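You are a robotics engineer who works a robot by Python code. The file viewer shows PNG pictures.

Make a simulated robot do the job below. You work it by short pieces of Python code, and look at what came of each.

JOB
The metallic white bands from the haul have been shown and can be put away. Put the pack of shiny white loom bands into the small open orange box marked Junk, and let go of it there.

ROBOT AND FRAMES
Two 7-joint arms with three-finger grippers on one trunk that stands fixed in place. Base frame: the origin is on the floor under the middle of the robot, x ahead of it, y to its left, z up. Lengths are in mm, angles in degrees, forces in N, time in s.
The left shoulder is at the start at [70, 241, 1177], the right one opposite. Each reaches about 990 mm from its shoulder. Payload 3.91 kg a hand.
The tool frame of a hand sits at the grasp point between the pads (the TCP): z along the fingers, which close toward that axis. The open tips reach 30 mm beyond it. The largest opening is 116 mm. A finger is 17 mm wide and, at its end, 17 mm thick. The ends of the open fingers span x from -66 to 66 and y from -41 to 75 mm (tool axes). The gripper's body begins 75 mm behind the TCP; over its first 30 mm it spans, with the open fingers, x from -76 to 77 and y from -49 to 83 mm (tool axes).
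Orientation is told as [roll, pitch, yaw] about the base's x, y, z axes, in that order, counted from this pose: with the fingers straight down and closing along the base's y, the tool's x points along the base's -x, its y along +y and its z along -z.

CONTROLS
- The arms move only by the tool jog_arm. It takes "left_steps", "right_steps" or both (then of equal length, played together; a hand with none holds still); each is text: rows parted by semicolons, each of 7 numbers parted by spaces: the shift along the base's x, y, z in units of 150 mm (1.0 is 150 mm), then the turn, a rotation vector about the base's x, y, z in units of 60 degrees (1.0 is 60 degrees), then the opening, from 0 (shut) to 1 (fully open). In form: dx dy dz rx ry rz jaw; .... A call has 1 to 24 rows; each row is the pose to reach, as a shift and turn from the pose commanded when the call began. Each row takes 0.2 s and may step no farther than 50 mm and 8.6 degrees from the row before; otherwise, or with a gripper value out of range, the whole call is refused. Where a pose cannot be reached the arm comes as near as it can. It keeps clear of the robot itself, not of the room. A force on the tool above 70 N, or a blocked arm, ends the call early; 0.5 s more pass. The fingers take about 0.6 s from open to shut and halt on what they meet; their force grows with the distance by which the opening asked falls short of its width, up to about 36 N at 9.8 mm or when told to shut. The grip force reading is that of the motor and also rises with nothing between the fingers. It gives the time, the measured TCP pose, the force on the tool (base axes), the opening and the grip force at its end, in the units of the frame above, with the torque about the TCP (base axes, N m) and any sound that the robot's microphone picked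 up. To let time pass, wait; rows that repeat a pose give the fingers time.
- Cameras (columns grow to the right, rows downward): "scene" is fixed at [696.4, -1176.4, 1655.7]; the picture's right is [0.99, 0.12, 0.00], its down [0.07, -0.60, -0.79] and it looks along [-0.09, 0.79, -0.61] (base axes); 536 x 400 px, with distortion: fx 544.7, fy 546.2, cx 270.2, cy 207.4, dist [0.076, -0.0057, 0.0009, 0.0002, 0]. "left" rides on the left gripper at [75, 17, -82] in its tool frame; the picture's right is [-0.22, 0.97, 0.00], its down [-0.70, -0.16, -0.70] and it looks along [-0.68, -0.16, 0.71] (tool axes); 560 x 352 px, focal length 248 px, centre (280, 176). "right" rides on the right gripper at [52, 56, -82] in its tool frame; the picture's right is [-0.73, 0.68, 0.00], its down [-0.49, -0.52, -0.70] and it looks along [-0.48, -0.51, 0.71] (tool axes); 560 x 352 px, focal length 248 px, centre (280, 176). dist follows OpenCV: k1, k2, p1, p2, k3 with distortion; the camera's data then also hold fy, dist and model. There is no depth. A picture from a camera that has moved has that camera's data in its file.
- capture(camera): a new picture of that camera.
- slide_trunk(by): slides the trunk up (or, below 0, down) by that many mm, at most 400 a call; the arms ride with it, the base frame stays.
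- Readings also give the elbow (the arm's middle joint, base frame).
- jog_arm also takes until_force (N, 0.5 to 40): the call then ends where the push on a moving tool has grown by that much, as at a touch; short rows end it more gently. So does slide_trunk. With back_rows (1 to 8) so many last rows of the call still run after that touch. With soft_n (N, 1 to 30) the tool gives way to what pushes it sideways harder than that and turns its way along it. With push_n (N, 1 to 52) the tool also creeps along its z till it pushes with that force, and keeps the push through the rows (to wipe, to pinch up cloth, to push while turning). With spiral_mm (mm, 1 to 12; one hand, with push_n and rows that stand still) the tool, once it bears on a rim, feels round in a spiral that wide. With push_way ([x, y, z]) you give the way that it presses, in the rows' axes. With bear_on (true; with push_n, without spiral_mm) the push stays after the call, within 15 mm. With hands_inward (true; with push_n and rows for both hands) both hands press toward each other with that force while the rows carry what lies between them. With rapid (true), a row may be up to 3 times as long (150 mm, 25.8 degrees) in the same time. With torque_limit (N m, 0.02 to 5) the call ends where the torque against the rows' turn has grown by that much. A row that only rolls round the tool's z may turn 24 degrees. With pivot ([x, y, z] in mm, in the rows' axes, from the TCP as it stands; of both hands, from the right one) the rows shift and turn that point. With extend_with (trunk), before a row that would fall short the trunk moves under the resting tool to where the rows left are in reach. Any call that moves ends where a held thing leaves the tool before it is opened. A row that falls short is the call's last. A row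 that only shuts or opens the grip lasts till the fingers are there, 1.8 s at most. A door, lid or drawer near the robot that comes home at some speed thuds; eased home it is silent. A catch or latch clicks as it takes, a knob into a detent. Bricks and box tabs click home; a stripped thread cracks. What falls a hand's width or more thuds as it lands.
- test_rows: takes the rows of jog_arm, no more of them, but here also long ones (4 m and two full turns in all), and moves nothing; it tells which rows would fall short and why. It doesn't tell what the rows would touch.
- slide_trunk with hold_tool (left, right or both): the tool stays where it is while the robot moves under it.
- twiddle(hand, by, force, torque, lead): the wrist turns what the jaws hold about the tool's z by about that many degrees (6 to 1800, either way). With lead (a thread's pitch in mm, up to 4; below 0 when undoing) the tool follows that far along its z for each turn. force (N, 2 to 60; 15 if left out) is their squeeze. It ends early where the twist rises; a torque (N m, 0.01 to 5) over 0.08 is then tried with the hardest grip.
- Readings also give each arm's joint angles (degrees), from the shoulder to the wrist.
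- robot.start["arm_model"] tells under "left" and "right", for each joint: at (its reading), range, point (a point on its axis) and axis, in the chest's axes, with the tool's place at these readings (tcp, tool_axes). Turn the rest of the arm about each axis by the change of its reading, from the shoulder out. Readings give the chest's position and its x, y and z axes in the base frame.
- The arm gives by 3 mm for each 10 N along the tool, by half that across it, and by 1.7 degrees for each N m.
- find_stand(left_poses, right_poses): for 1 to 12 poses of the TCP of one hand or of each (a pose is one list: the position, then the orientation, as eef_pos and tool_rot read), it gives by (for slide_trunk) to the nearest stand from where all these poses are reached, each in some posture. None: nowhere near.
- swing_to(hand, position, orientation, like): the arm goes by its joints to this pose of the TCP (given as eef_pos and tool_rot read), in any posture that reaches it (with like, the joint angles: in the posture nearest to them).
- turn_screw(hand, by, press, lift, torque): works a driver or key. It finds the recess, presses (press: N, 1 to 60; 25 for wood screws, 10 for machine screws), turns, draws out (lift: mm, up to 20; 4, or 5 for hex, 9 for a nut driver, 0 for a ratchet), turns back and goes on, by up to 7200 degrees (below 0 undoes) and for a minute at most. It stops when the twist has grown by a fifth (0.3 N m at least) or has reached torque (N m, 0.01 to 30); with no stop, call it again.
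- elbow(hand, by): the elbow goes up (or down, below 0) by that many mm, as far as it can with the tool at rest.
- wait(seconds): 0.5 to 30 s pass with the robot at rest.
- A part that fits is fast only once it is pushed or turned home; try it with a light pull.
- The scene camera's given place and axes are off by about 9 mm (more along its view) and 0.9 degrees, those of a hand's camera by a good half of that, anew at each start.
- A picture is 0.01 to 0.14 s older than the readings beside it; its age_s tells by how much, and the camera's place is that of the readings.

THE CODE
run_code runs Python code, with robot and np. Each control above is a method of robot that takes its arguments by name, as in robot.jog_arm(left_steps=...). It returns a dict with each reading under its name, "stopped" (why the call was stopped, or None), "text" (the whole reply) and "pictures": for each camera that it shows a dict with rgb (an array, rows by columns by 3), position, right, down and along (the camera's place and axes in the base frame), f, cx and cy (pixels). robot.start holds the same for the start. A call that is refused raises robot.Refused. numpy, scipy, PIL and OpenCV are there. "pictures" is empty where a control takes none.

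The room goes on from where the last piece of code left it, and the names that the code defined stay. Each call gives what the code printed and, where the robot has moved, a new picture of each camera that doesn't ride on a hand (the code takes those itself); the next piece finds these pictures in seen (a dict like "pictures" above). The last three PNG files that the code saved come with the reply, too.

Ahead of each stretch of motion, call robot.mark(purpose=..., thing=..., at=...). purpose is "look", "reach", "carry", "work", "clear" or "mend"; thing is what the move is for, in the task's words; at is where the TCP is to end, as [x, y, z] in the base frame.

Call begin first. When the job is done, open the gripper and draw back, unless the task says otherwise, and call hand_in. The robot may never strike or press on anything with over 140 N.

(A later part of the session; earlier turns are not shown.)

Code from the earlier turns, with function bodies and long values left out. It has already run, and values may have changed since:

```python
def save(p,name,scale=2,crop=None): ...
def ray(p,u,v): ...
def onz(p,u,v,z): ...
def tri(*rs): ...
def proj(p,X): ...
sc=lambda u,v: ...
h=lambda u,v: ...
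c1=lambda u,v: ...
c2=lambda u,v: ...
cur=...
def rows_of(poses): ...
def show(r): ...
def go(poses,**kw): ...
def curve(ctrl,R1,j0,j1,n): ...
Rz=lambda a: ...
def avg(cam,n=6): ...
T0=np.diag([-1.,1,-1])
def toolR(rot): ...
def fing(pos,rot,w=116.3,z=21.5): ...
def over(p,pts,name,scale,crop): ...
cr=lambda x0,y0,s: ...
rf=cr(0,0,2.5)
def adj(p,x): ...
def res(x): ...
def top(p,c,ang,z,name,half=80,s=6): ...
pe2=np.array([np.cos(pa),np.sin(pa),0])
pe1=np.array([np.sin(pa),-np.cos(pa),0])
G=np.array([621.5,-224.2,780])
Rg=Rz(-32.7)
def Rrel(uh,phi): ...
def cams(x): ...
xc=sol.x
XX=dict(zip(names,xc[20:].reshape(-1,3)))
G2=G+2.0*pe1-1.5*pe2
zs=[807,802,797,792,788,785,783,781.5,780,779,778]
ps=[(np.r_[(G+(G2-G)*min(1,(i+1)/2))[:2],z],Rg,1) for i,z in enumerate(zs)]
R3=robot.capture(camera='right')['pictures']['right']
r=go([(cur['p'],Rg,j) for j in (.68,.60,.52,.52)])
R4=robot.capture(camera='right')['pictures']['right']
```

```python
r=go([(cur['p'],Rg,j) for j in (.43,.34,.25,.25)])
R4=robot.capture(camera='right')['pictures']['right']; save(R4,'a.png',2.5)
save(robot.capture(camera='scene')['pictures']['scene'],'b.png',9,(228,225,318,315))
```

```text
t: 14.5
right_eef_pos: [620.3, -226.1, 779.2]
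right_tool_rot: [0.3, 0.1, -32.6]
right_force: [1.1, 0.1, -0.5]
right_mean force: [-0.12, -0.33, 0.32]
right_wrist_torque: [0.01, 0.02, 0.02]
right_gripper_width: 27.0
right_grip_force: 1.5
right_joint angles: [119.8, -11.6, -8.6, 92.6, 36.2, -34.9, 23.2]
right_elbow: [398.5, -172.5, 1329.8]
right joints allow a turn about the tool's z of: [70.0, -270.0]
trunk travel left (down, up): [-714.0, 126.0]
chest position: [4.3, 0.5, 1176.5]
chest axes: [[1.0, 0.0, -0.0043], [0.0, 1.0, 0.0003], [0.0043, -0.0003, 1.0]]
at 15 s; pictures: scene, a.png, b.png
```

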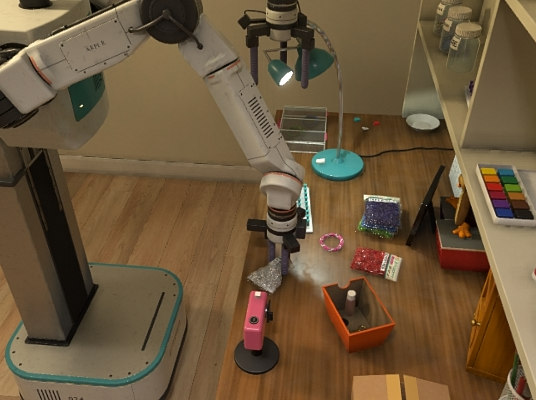

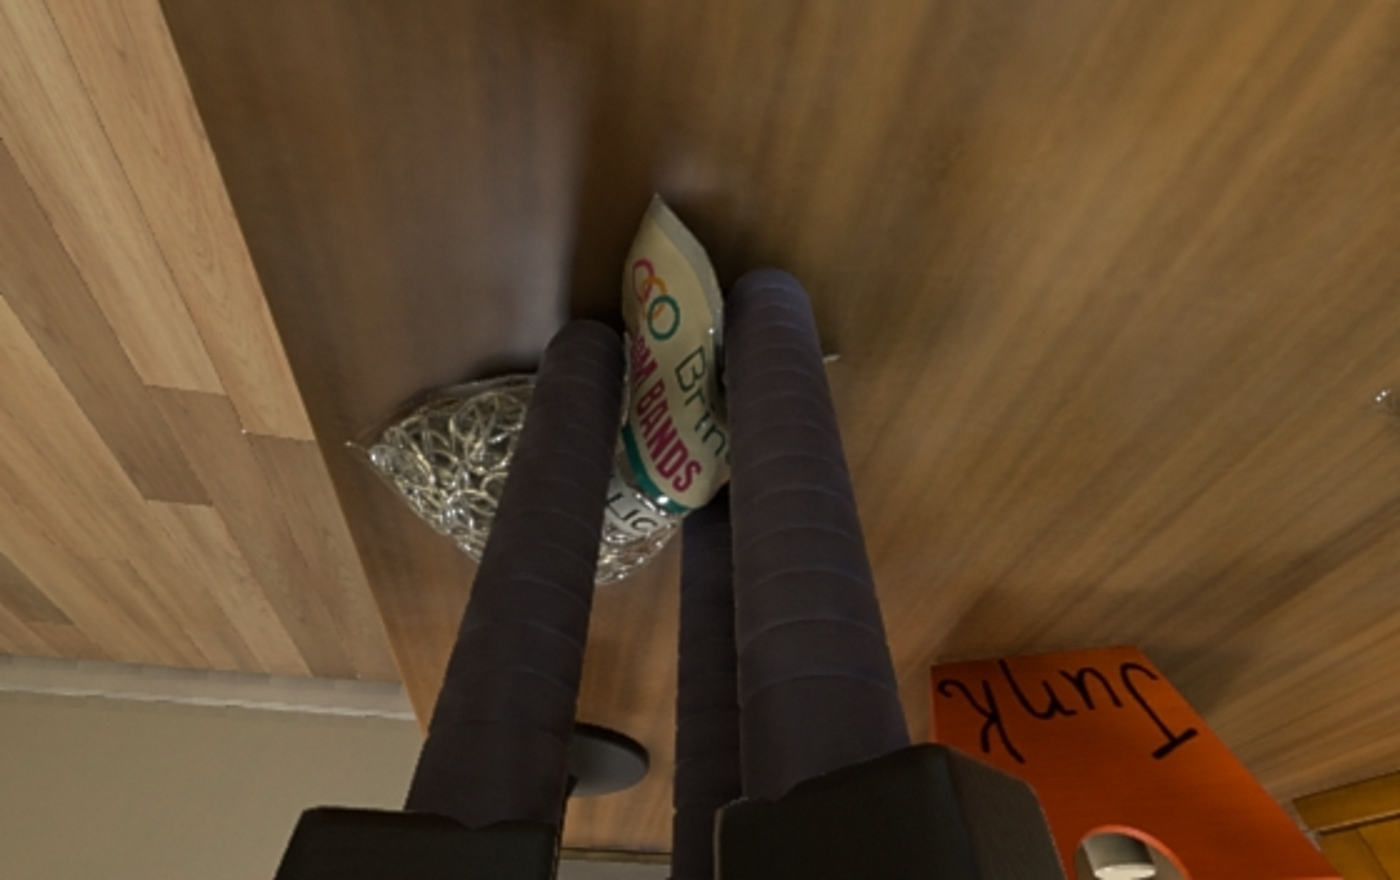

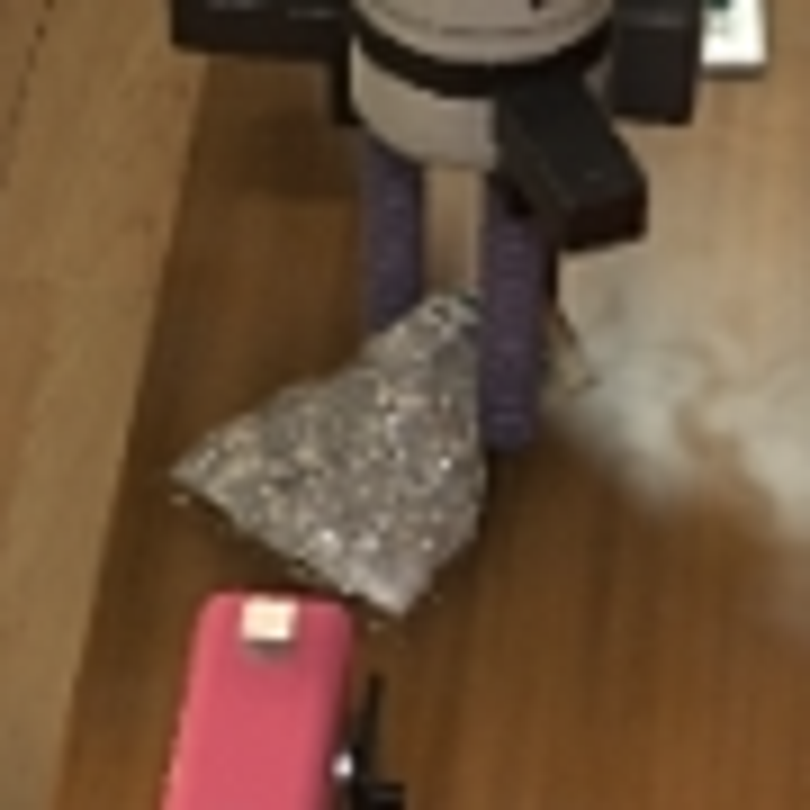

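```python
J=.17
p0=cur['p'].copy()
robot.mark(purpose='carry',thing='pack of shiny white loom bands',at=[650,-245,880])
ps=[(p0,Rg,J),(p0,Rg,J)]+curve([p0+[0,0,60],(650,-245,880)],Rrel(229,10),J,J,9)
r=go(ps)
R4=robot.capture(camera='right')['pictures']['right']; save(R4,'a.png',2.5)
S4=robot.capture(camera='scene')['pictures']['scene'];save(S4,'b.png',9,(240,205,330,295))
```

```text
t: 17.3
right_eef_pos: [644.4, -242.7, 876.9]
right_tool_rot: [9.4, 0.0, -40.5]
right_force: [0.5, 0.8, 0.0]
right_wrist_torque: [0.01, 0.01, 0.0]
right_gripper_width: 20.1
right_grip_force: 0.6
right_joint angles: [131.7, -3.9, -7.2, 97.0, 38.9, -37.4, 24.0]
right_elbow: [368.5, -221.6, 1396.4]
right joints allow a turn about the tool's z of: [130.0, -270.0]
trunk travel left (down, up): [-714.0, 126.0]
chest position: [4.2, -0.1, 1176.5]
chest axes: [[1.0, 0.0, -0.0043], [0.0, 1.0, 0.0009], [0.0043, -0.0009, 1.0]]
stopped in row 10 (right hand): the held thing left the tool; the commanded pose is now the measured one
at 18 s; pictures: scene, a.png, b.png
```

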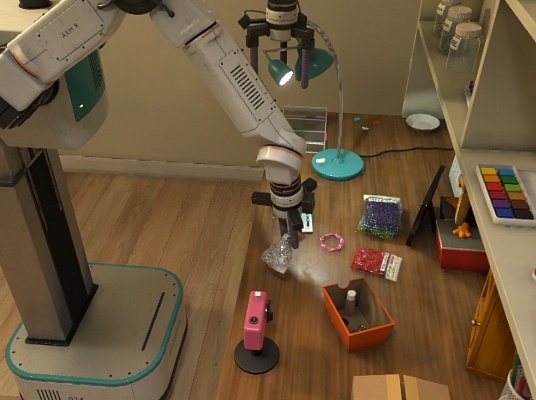

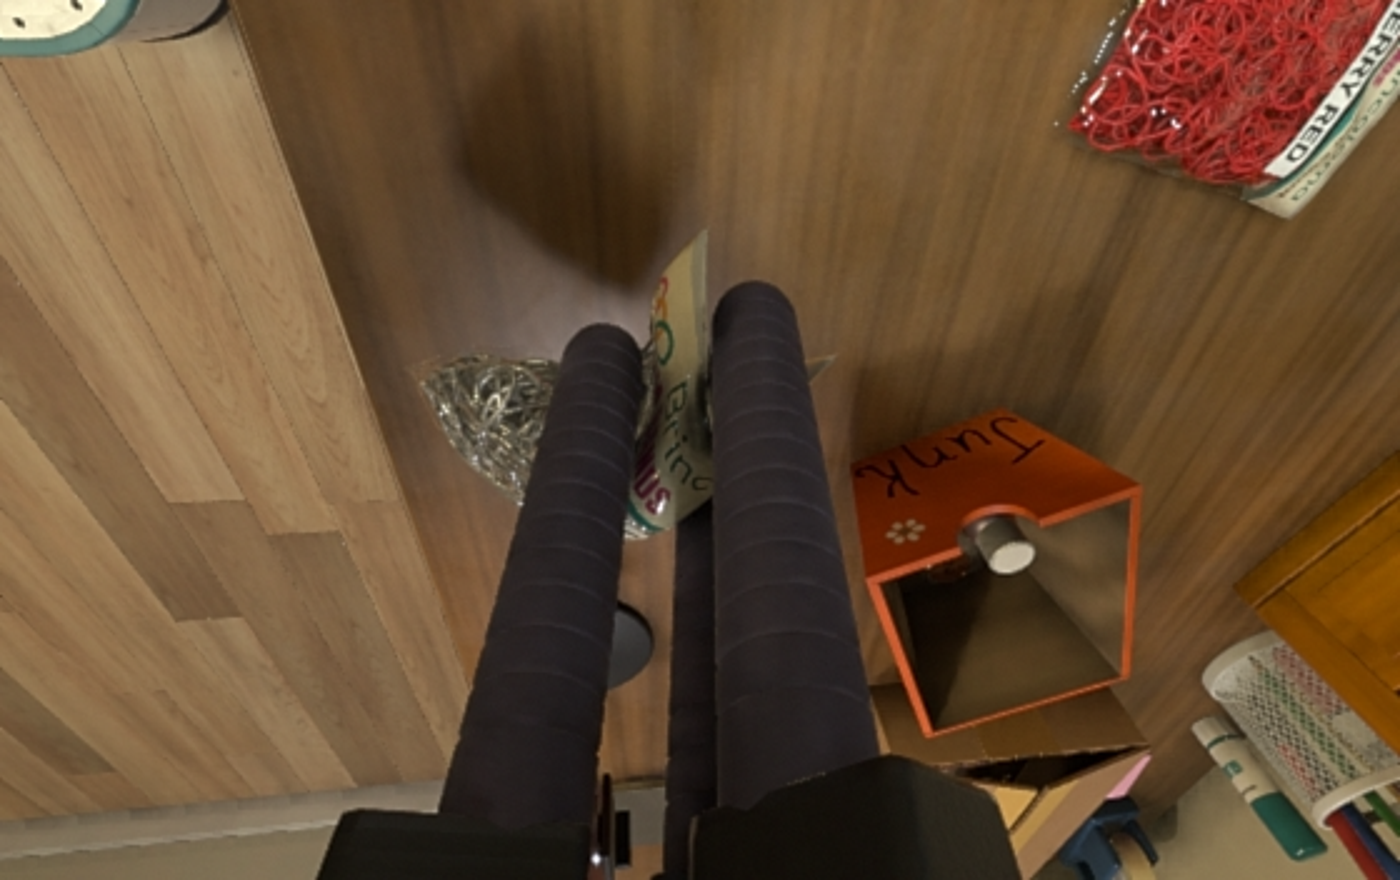

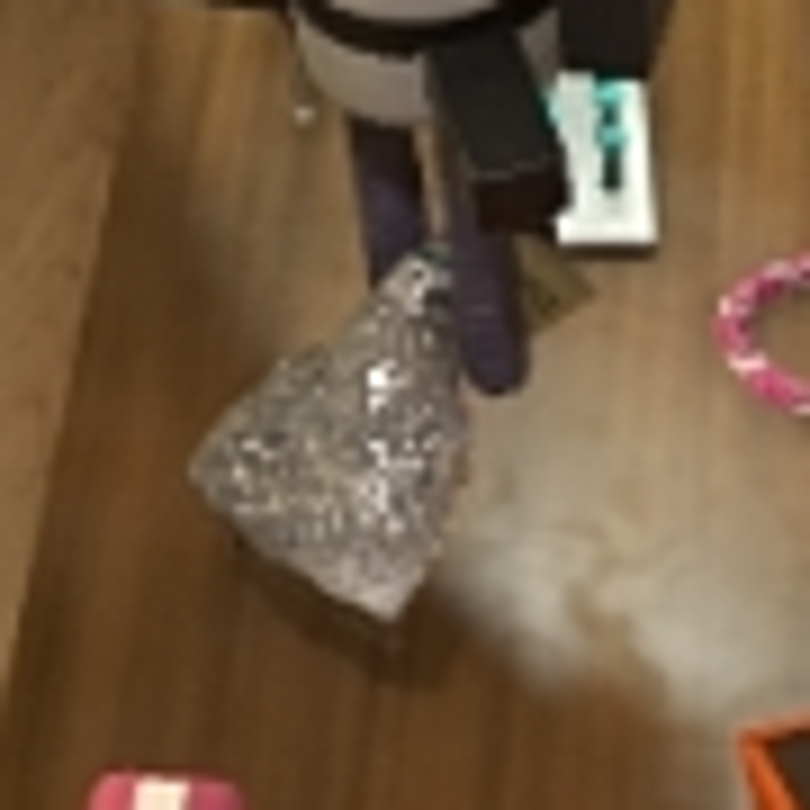

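```python
r4=r
R5=robot.capture(camera='right')['pictures']['right']; S5=robot.capture(camera='scene')['pictures']['scene']; L5=robot.capture(camera='left')['pictures']['left']
A=lambda p,c:adj(p,{'S':xc[:6],'L':xc[6:12],'R':xc[12:18]}[c])
s4=cr(240,205,9)
Tr=toolR(r['right_tool_rot']); tp=np.array(r['right_eef_pos'])
for n,a,b in [('bl',(188,470),(420,380)),('hr',(598,290),(838,355))]:
    x,e=tri(ray(A(S4,'S'),*s4(*a)),ray(A(R4,'R'),*rf(*b))); print(n,x,e,(Tr.T@(x-tp)).round(1))
for z in (810,820,830,840):
    x=onz(A(S4,'S'),*s4(392,620),z); print(x.round(),(Tr.T@(x-tp)).round(1))
save(R5,'a.png',5,(150,70,350,240));save(S5,'b.png',9,(240,205,330,295)); save(L5,'c.png',5,(0,0,220,200))
```

```text
bl [ 577.6 -263.   817.6] [np.float64(0.0), np.float64(0.0)] [ 37.6 -67.7  48.9]
hr [ 677.4 -233.6  861.2] [np.float64(0.2), np.float64(0.2)] [-19.2  25.4  20.1]
[ 633. -303.  810.] [-30.4 -63.7  57.3]
[ 634. -313.  820.] [-37.7 -69.3  46.2]
[ 634. -324.  830.] [-45.  -74.9  35.1]
[ 635. -334.  840.] [-52.2 -80.5  24.1]
at 18 s; pictures: a.png, b.png, c.png
```

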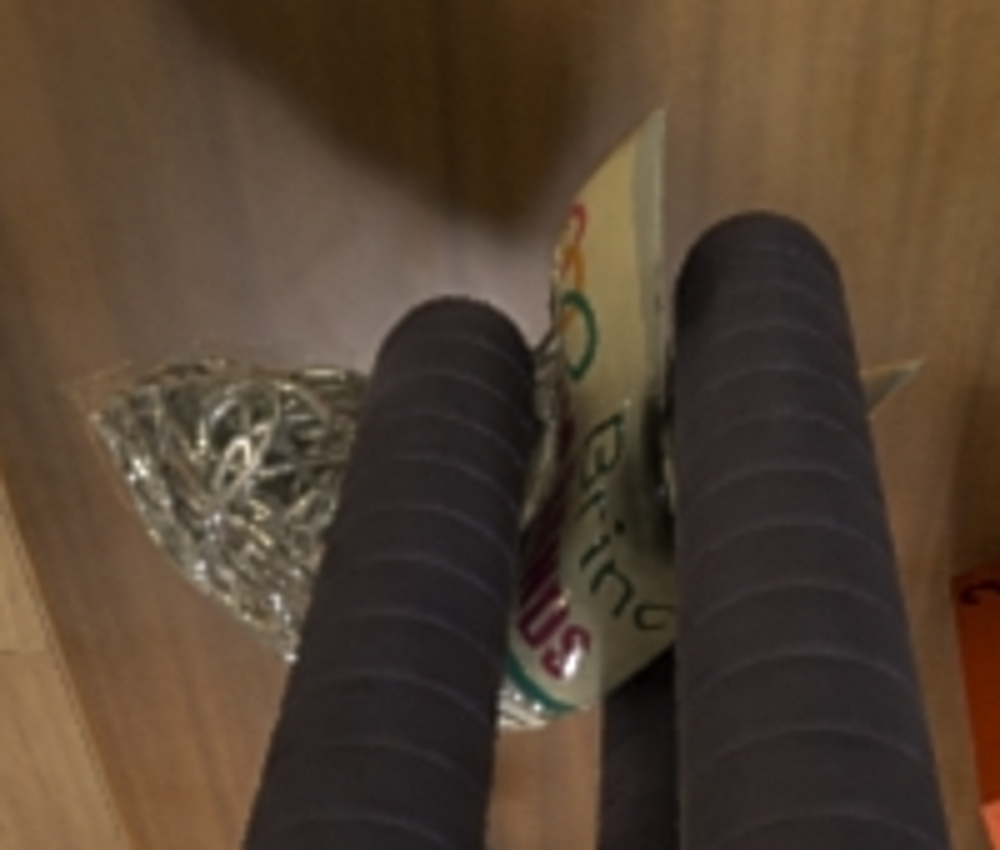

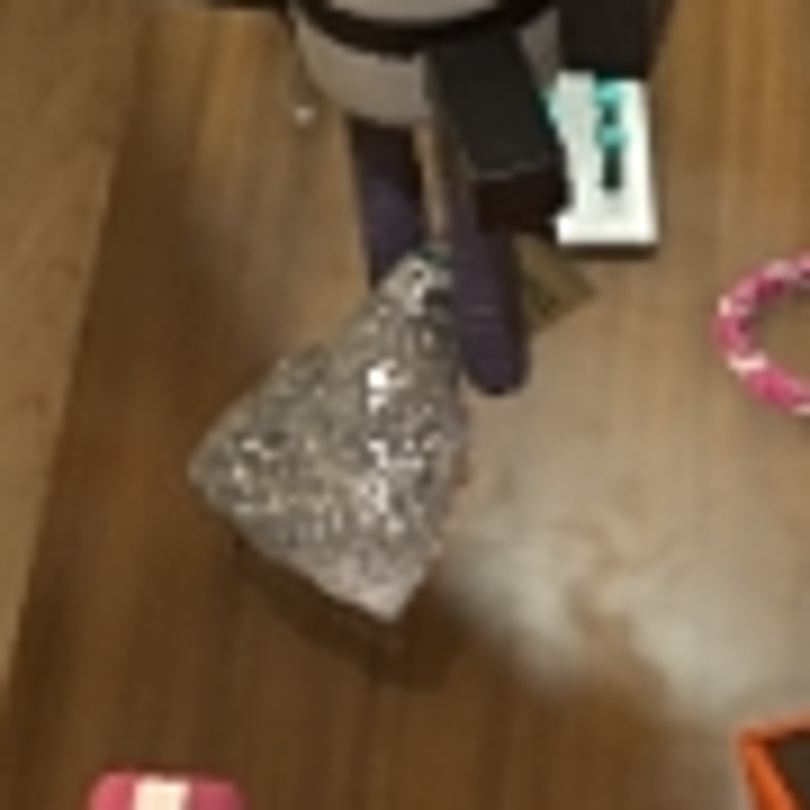

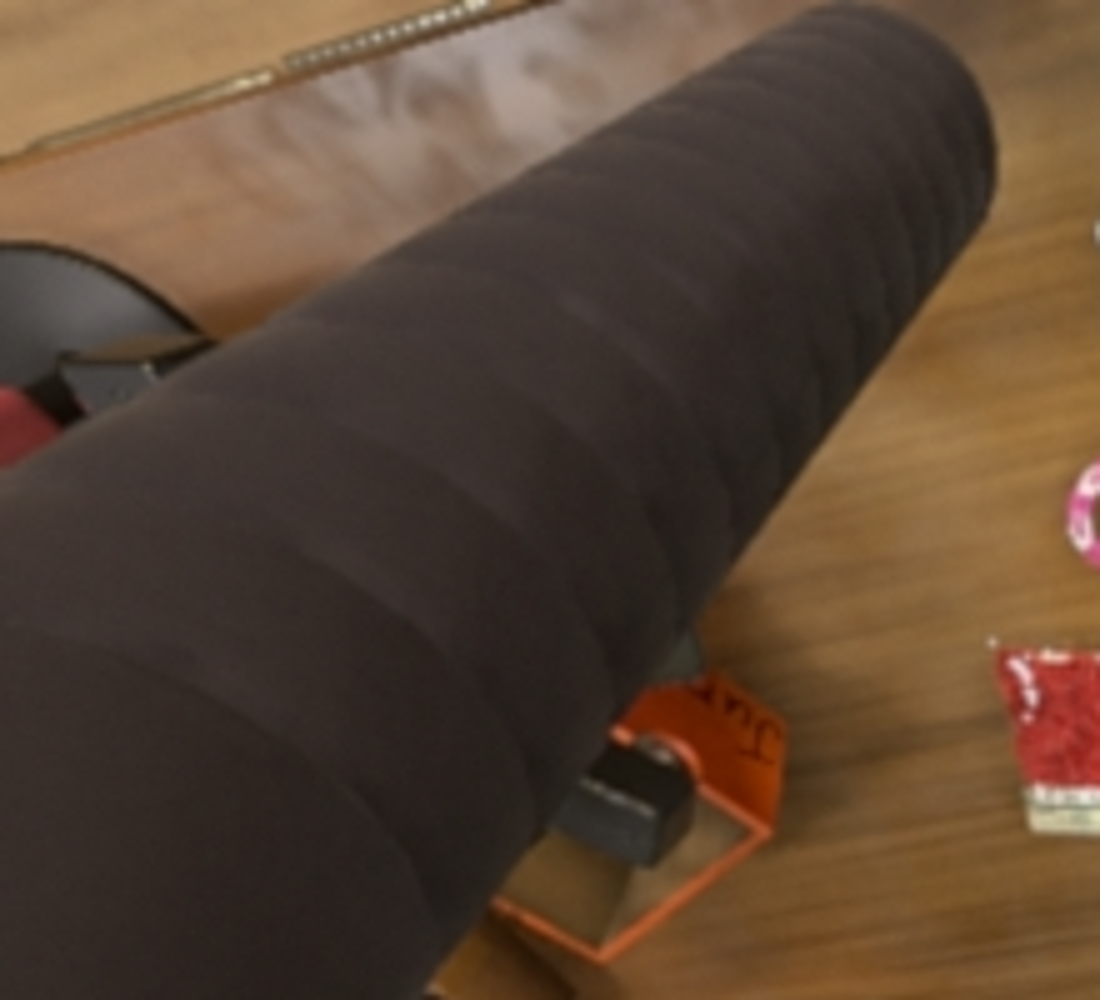

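```python
Bc=np.mean([XX[k] for k in('B0','B1','B2','B3')],0)
be2=(XX['B0']+XX['B1']-XX['B2']-XX['B3']); be2[2]=0; be2/=np.linalg.norm(be2); be1=np.array([be2[1],-be2[0],0])
bx=lambda l,a,z:np.r_[(Bc+l*be1+a*be2)[:2],z]
tob=lambda X:np.array([(X-Bc)@be1,(X-Bc)@be2,X[2]]).round(1)
print(Bc,np.degrees(np.arctan2(be2[1],be2[0])),tob(XX['bot']))
Rr=Rrel(117,36); H=bx(0,-36,930)
ps=curve([(680,-280,950),H+[-15,25,20],H],Rr,.14,.14,21)
print(H,robot.test_rows(right_steps=rows_of(ps+[(bx(0,-28,840),Rr,.14)]))['text'])
for p,Rq,j in ps[::2]:
    T=Rq.as_matrix()@T0; print(p.round(),[(p+T@np.array(c)).round() for c in[(38,-68,52),(-38,-68,52),(0,0,-225)]])
```

```text
[ 790.23186084 -390.64726443  826.31616435] 114.15495775316654 [  7.2  38.1 816.9]
[ 804.9632717  -423.49517965  930.        ] every row is in reach
[ 645. -243.  878.] [array([ 578., -263.,  816.]), array([ 635., -313.,  816.]), array([ 620., -271., 1100.])]
[ 651. -250.  888.] [array([ 584., -263.,  824.]), array([ 636., -318.,  826.]), array([ 618., -274., 1110.])]
[ 664. -263.  904.] [array([ 599., -265.,  836.]), array([ 641., -329.,  841.]), array([ 617., -279., 1123.])]
[ 684. -285.  920.] [array([ 625., -274.,  849.]), array([ 651., -345.,  856.]), array([ 621., -287., 1136.])]
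[ 711. -314.  932.] [array([ 661., -289.,  857.]), array([ 668., -364.,  866.]), array([ 634., -296., 1143.])]
[ 740. -346.  940.] [array([ 704., -310.,  860.]), array([ 690., -384.,  870.]), array([ 655., -304., 1144.])]
[ 766. -376.  941.] [array([ 748., -333.,  860.]), array([ 714., -401.,  868.]), array([ 681., -309., 1139.])]
[ 786. -399.  939.] [array([ 784., -355.,  857.]), array([ 734., -412.,  862.]), array([ 707., -310., 1130.])]
[ 798. -414.  935.] [array([ 809., -371.,  852.]), array([ 749., -418.,  856.]), array([ 727., -309., 1121.])]
[ 804. -421.  931.] [array([ 823., -381.,  849.]), array([ 757., -419.,  850.]), array([ 740., -307., 1115.])]
[ 805. -423.  930.] [array([ 828., -384.,  848.]), array([ 760., -419.,  848.]), array([ 745., -306., 1112.])]
at 18 s; pictures: scene
```

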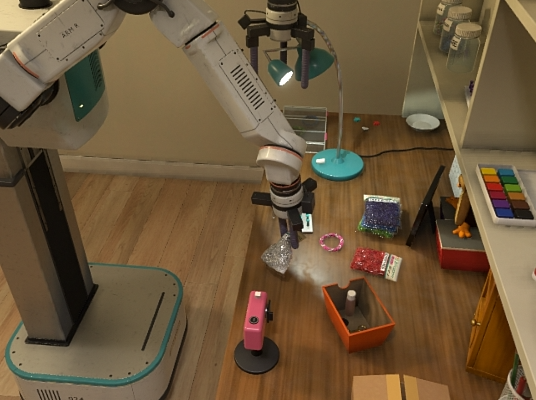

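```python
J=.14
robot.mark(purpose='carry',thing='pack of shiny white loom bands',at=H.round().tolist())
r=go(ps); r6=r
R6=robot.capture(camera='right')['pictures']['right']; save(R6,'a.png',2.5)
S6=robot.capture(camera='scene')['pictures']['scene'];save(S6,'b.png',7,(305,220,425,360))
L6=robot.capture(camera='left')['pictures']['left'];save(L6,'c.png',6,(40,100,200,260))
```

```text
t: 22.1
right_eef_pos: [806.3, -423.9, 928.3]
right_tool_rot: [36.0, -0.1, -153.1]
right_force: [-0.5, 0.1, 0.1]
right_wrist_torque: [0.0, 0.01, 0.01]
right_gripper_width: 16.2
right_grip_force: 1.4
right_joint angles: [107.2, -19.4, -46.1, 64.6, 37.1, -43.8, 153.0]
right_elbow: [416.6, -141.6, 1260.9]
right joints allow a turn about the tool's z of: [20.0, -360.0]
trunk travel left (down, up): [-714.0, 126.0]
chest position: [5.9, 0.1, 1177.5]
chest axes: [[1.0, 0.0, -0.0049], [0.0, 1.0, 0.0006], [0.0049, -0.0006, 1.0]]
at 22 s; pictures: scene, a.png, b.png, c.png
```

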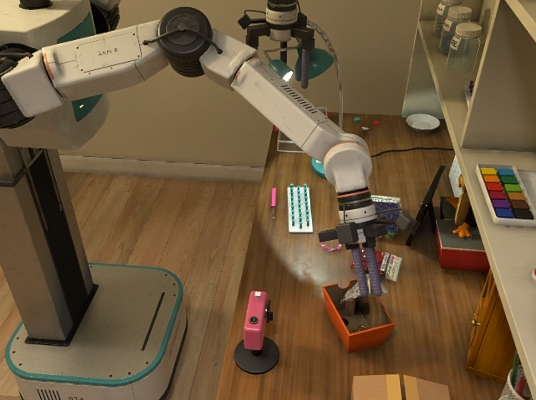

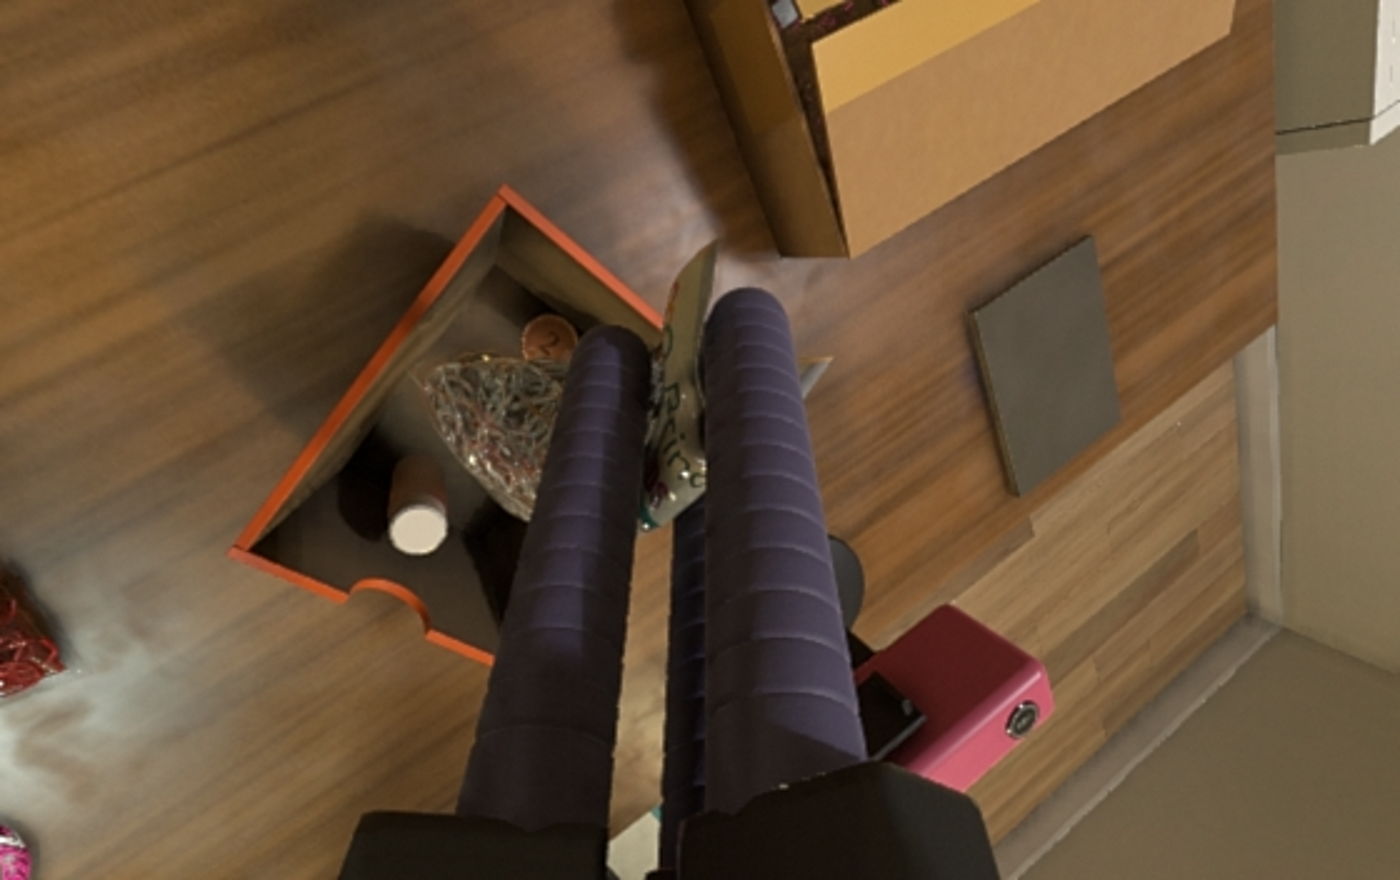

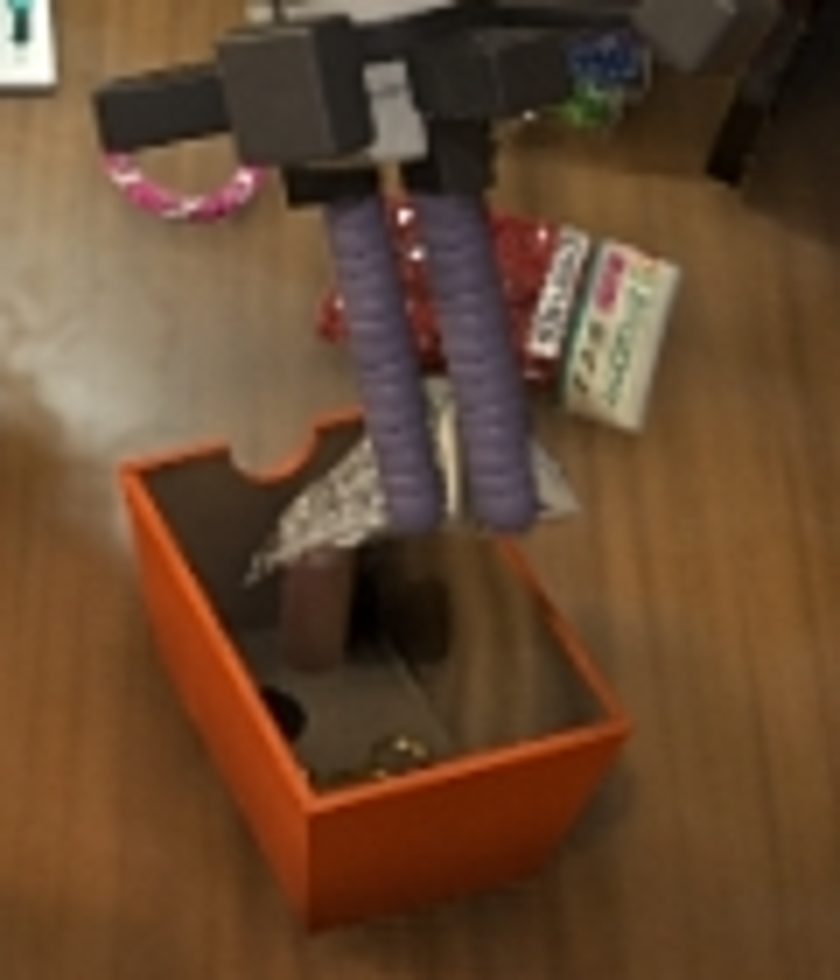

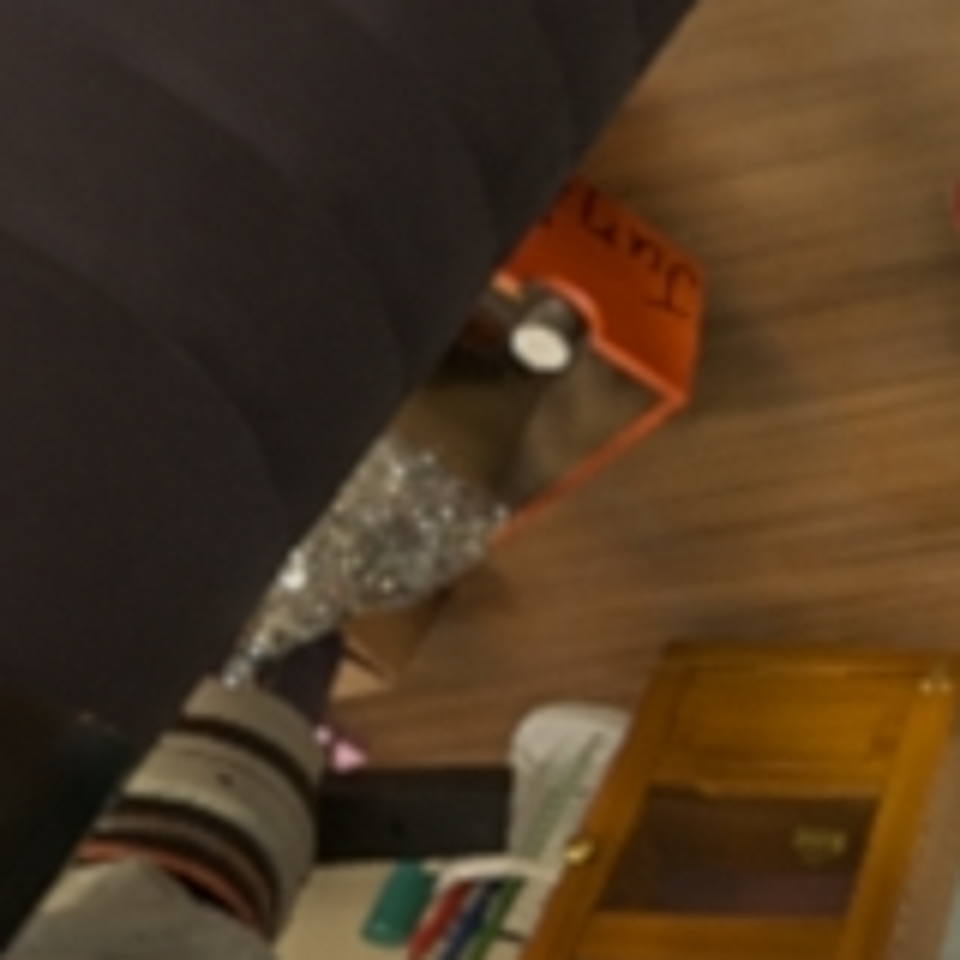

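```python
s6=cr(305,220,7); l6=cr(40,100,6)
Tr=toolR(r['right_tool_rot']); tp=np.array(r['right_eef_pos']); print('tcp',tob(tp))
x,e=tri(ray(A(S6,'S'),*s6(582,512)),ray(A(R6,'R'),*rf(420,382)),ray(A(L6,'L'),*l6(512,515))); print(tob(x),e,(Tr.T@(x-tp)).round(1))
for z in (843,848,853): print(tob(onz(A(S6,'S'),*s6(245,582),z)))
for uv,z in [((505,184),826.3),((228,555),826.3),((418,530),817),((551,341),756),((495,265),755)]: print(uv,tob(onz(A(R6,'R'),*rf(*uv),z)))
for zt,a,w in [(840,-24,16),(840,-24,55),(846,-22,55),(860,-15,60),(872,-10,100)]:
    print(zt,w,[tob(q).tolist() for q in fing(bx(0,a,zt),r['right_tool_rot'],w)])
```

```text
tcp [  1.1 -36.9 928.3]
[ 44.9 -11.1 853.2] [np.float64(13.8), np.float64(7.0), np.float64(7.8)] [ 45.1 -63.3  46.8]
[-3.93e+01 -7.00e-01  8.43e+02]
[-41.6  -4.9 848. ]
[-43.9  -9.  853. ]
(505, 184) [ 49.8 -66.7 826.3]
(228, 555) [ 50.3  69.5 826.3]
(418, 530) [  8.3  41.3 817. ]
(551, 341) [ -3.  -37.6 756. ]
(495, 265) [ 33.2 -49.3 755. ]
840 16 [[1.2, -50.0, 832.3], [-14.0, -30.6, 817.8], [14.5, -29.3, 817.7]]
840 55 [[2.0, -65.7, 843.8], [-31.3, -23.6, 812.1], [31.0, -20.6, 812.0]]
846 55 [[2.0, -63.7, 849.8], [-31.3, -21.6, 818.1], [31.0, -18.6, 818.0]]
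860 60 [[2.1, -58.7, 865.2], [-33.5, -13.7, 831.3], [33.1, -10.5, 831.2]]
872 100 [[2.9, -69.9, 889.0], [-51.2, -1.4, 837.5], [50.0, 3.4, 837.3]]
at 22 s; pictures: none, as the robot has not moved
```

```python
rs=[ray(A(S6,'S'),*s6(582,512)),ray(A(R6,'R'),*rf(412,376)),ray(A(L6,'L'),*l6(512,515))]
for i,j in [(0,1),(0,2),(1,2)]:
    x,e=tri(rs[i],rs[j]); print(i,j,tob(x),e,(Tr.T@(x-tp)).round(1))
pts=np.array([tp+Tr@np.array(c) for c in [(37.6,-67.7,49),(-36,-68,49),(-19,25,20),(19,25,20)]])
pts=np.vstack([pts,fing(tp,r['right_tool_rot'],16)])
S7=avg('scene',4);L7=avg('left',4);R7=avg('right',2)
over(A(S7,'S'),pts,'a.png',12,(325,260,405,330)); over(A(L7,'L'),pts,'b.png',10,(65,140,165,230)); over(A(R7,'R'),pts,'c.png',4,(80,60,350,280))
```

```text
0 1 [ 48.  -15.3 863.5] [np.float64(8.4), np.float64(8.4)] [ 48.  -53.7  41. ]
0 2 [ 48.5 -14.2 850.9] [np.float64(10.4), np.float64(10.4)] [ 48.6 -61.9  50.6]
1 2 [ 39.4  -7.5 850.2] [np.float64(1.5), np.float64(1.5)] [ 39.9 -68.1  47. ]
at 22 s; pictures: a.png, b.png, c.png
```

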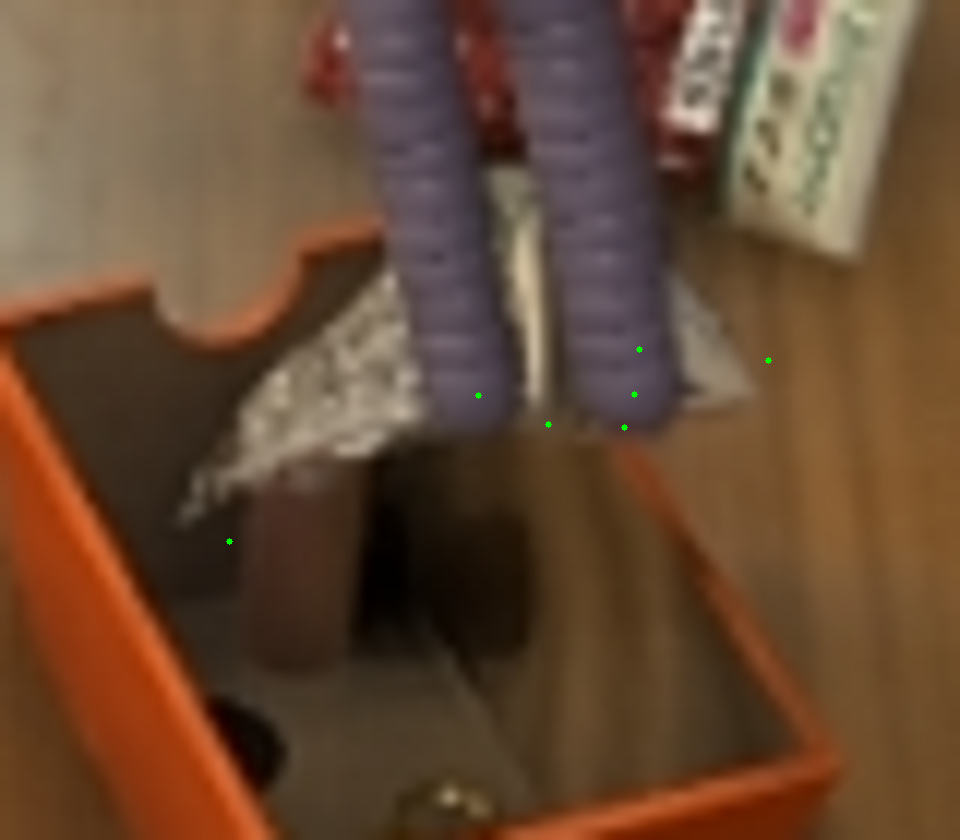

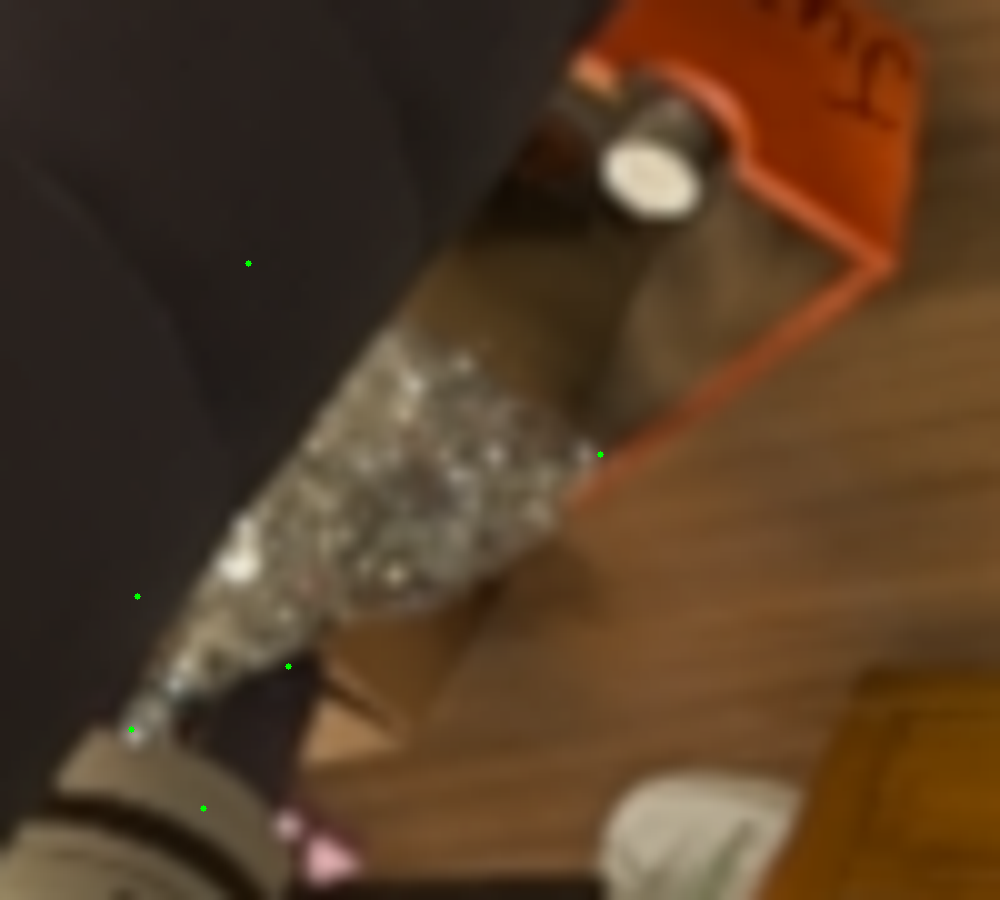

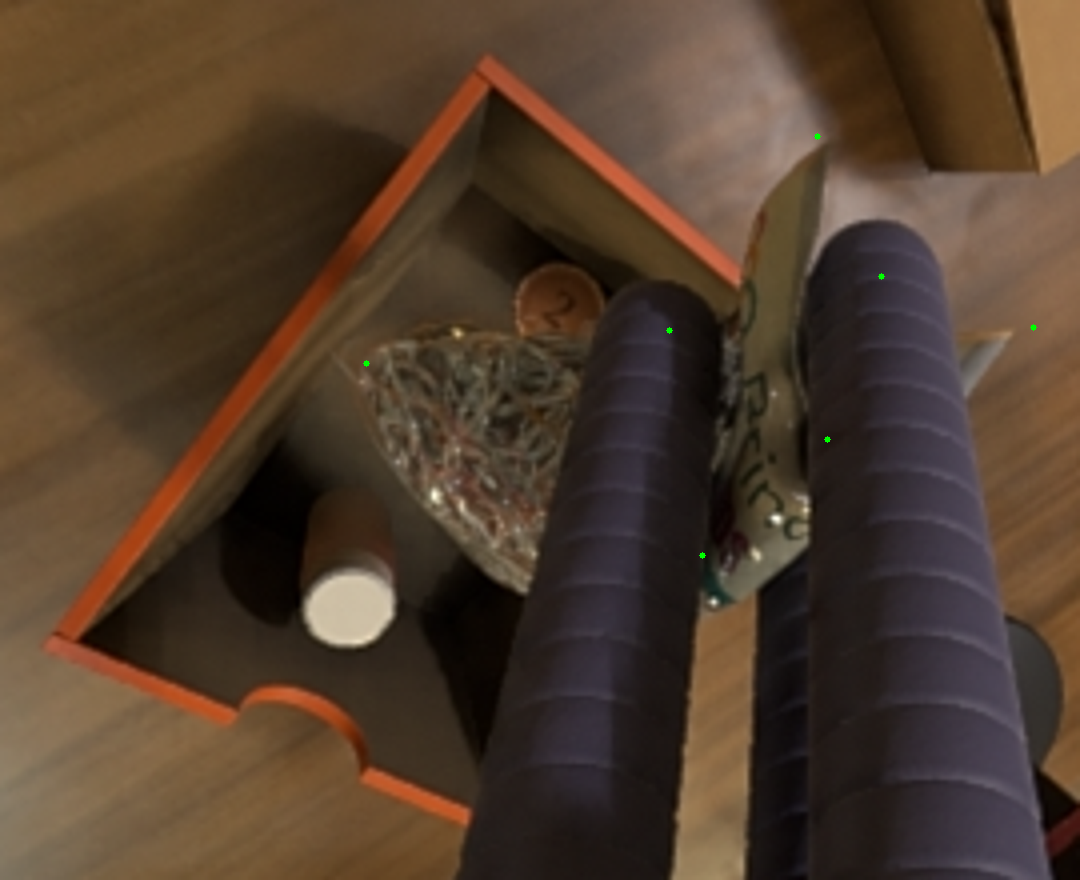

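```python
off=cur['p']-tp
D=bx(1.5,-28,840)
robot.mark(purpose='carry',thing='pack of shiny white loom bands',at=D.round().tolist())
r=go(curve([bx(2,-37,880)+off,D+off],Rrel(115,35),J,J,10))
def look():
    global Rn,Sn,Ln
    Rn=robot.capture(camera='right')['pictures']['right']; save(Rn,'a.png',2.5)
    Sn=robot.capture(camera='scene')['pictures']['scene'];save(Sn,'b.png',8,(305,245,425,360))
    Ln=robot.capture(camera='left')['pictures']['left'];save(Ln,'c.png',7,(60,110,180,230))
look(); print(tob(np.array(r['right_eef_pos'])))
```

```text
t: 24.9
right_eef_pos: [803.3, -414.8, 842.1]
right_tool_rot: [34.7, -0.2, -155.1]
right_force: [0.0, -0.3, 0.2]
right_wrist_torque: [0.0, 0.04, 0.0]
right_gripper_width: 16.2
right_grip_force: 1.7
right_joint angles: [97.9, -18.2, -47.1, 59.1, 36.7, -42.1, 159.4]
right_elbow: [429.7, -146.8, 1206.7]
right joints allow a turn about the tool's z of: [20.0, -360.0]
trunk travel left (down, up): [-714.0, 126.0]
chest position: [5.8, 0.3, 1177.5]
chest axes: [[1.0, 0.0, -0.0047], [0.0, 1.0, 0.0004], [0.0047, -0.0004, 1.0]]
[  2.  -27.4 842.1]
at 25 s; pictures: scene, a.png, b.png, c.png
```

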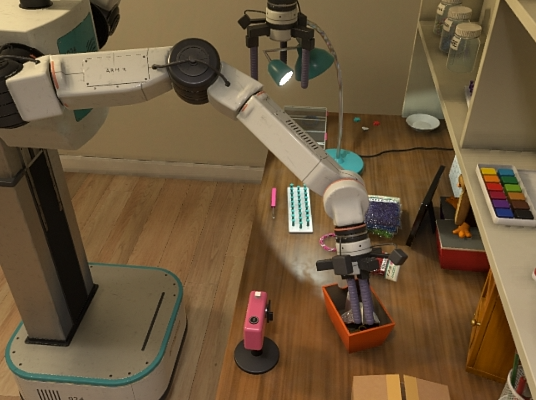

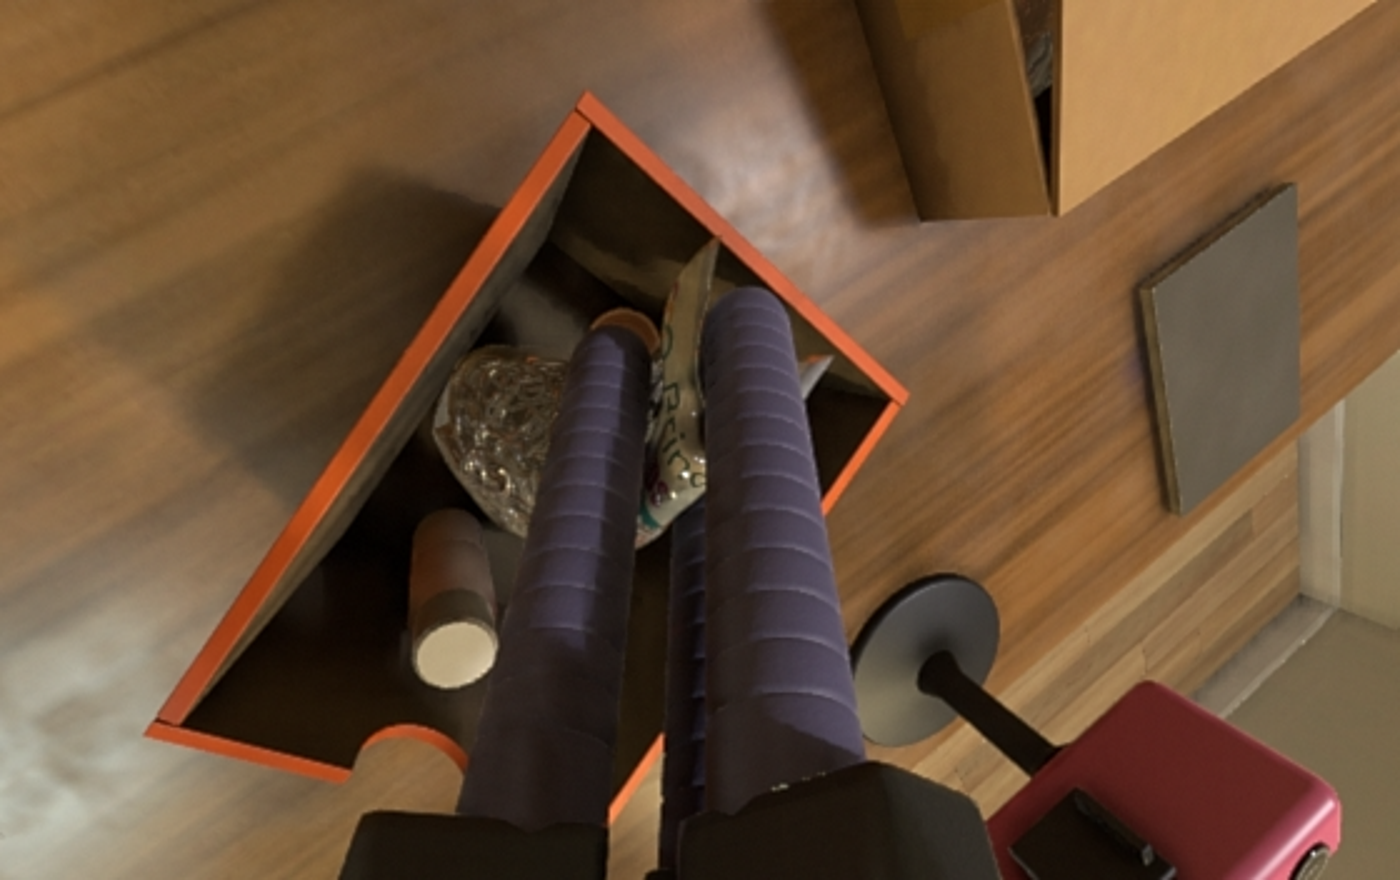

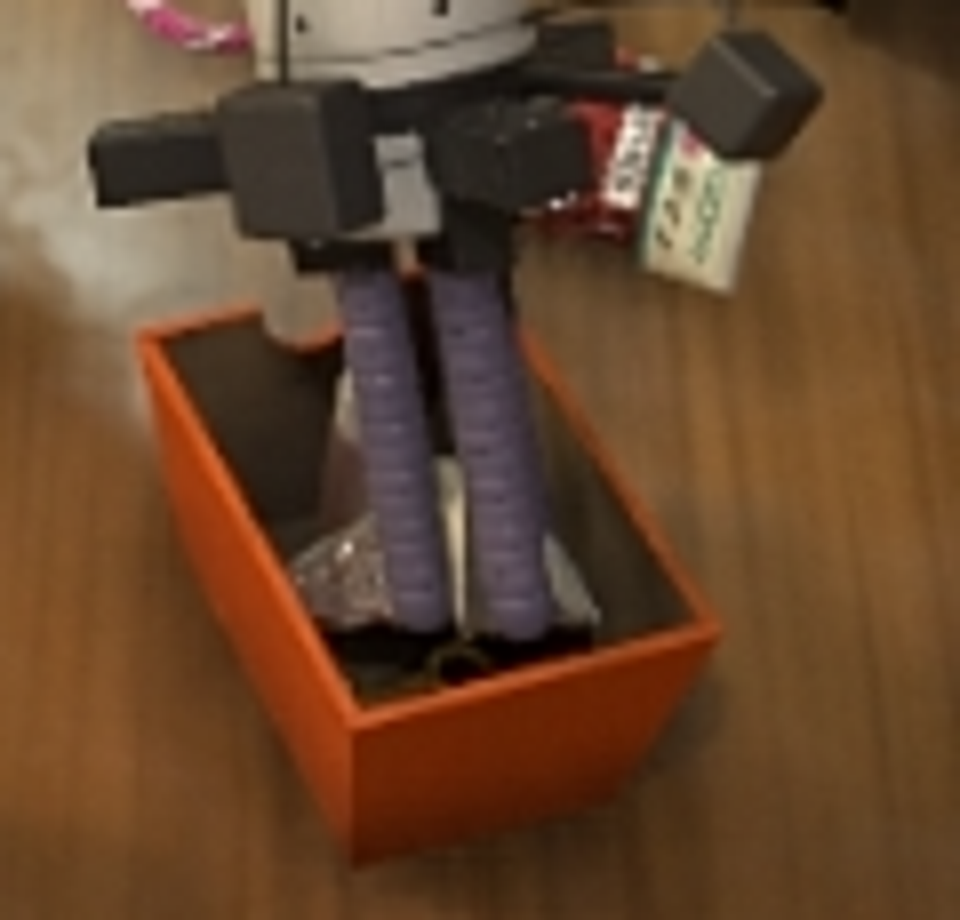

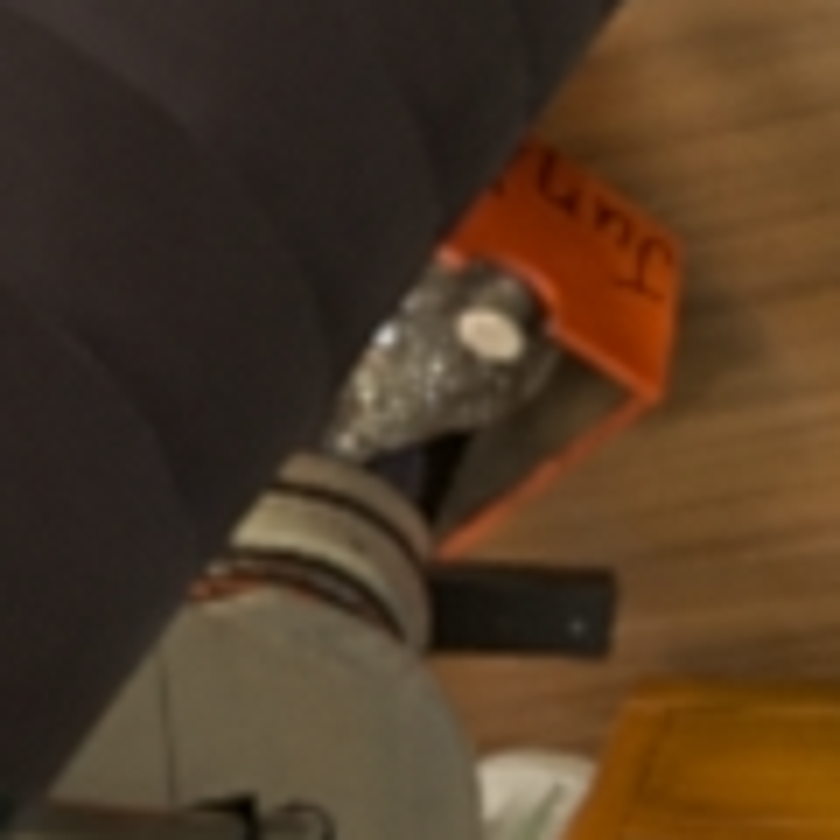

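```python
off=cur['p']-np.array(r['right_eef_pos']); Rq=cur['R']
robot.mark(purpose='clear',thing='pack of shiny white loom bands',at=bx(1,-22,841).round().tolist())
r=go([(bx(1,a,z)+off,Rq,j) for a,z,j in [(-25,839,J),(-22.5,836,J),(-22,836,.24),(-22,838,.37),(-22,841,.49),(-22,841,.49)]])
look(); print(tob(np.array(r['right_eef_pos'])))
```

```text
t: 26.3
right_eef_pos: [800.1, -410.3, 839.2]
right_tool_rot: [34.7, -0.1, -155.2]
right_force: [-0.4, -0.3, -0.4]
right_wrist_torque: [0.05, 0.01, 0.0]
right_gripper_width: 57.3
right_grip_force: 0.0
right_joint angles: [98.2, -19.0, -46.8, 60.5, 36.7, -41.2, 159.2]
right_elbow: [424.4, -144.4, 1205.2]
right joints allow a turn about the tool's z of: [20.0, -360.0]
trunk travel left (down, up): [-714.0, 126.0]
chest position: [5.8, 0.2, 1177.5]
chest axes: [[1.0, 0.0, -0.0048], [0.0, 1.0, 0.0005], [0.0048, -0.0005, 1.0]]
[  1.  -22.  839.2]
at 26 s; pictures: scene, a.png, b.png, c.png
```

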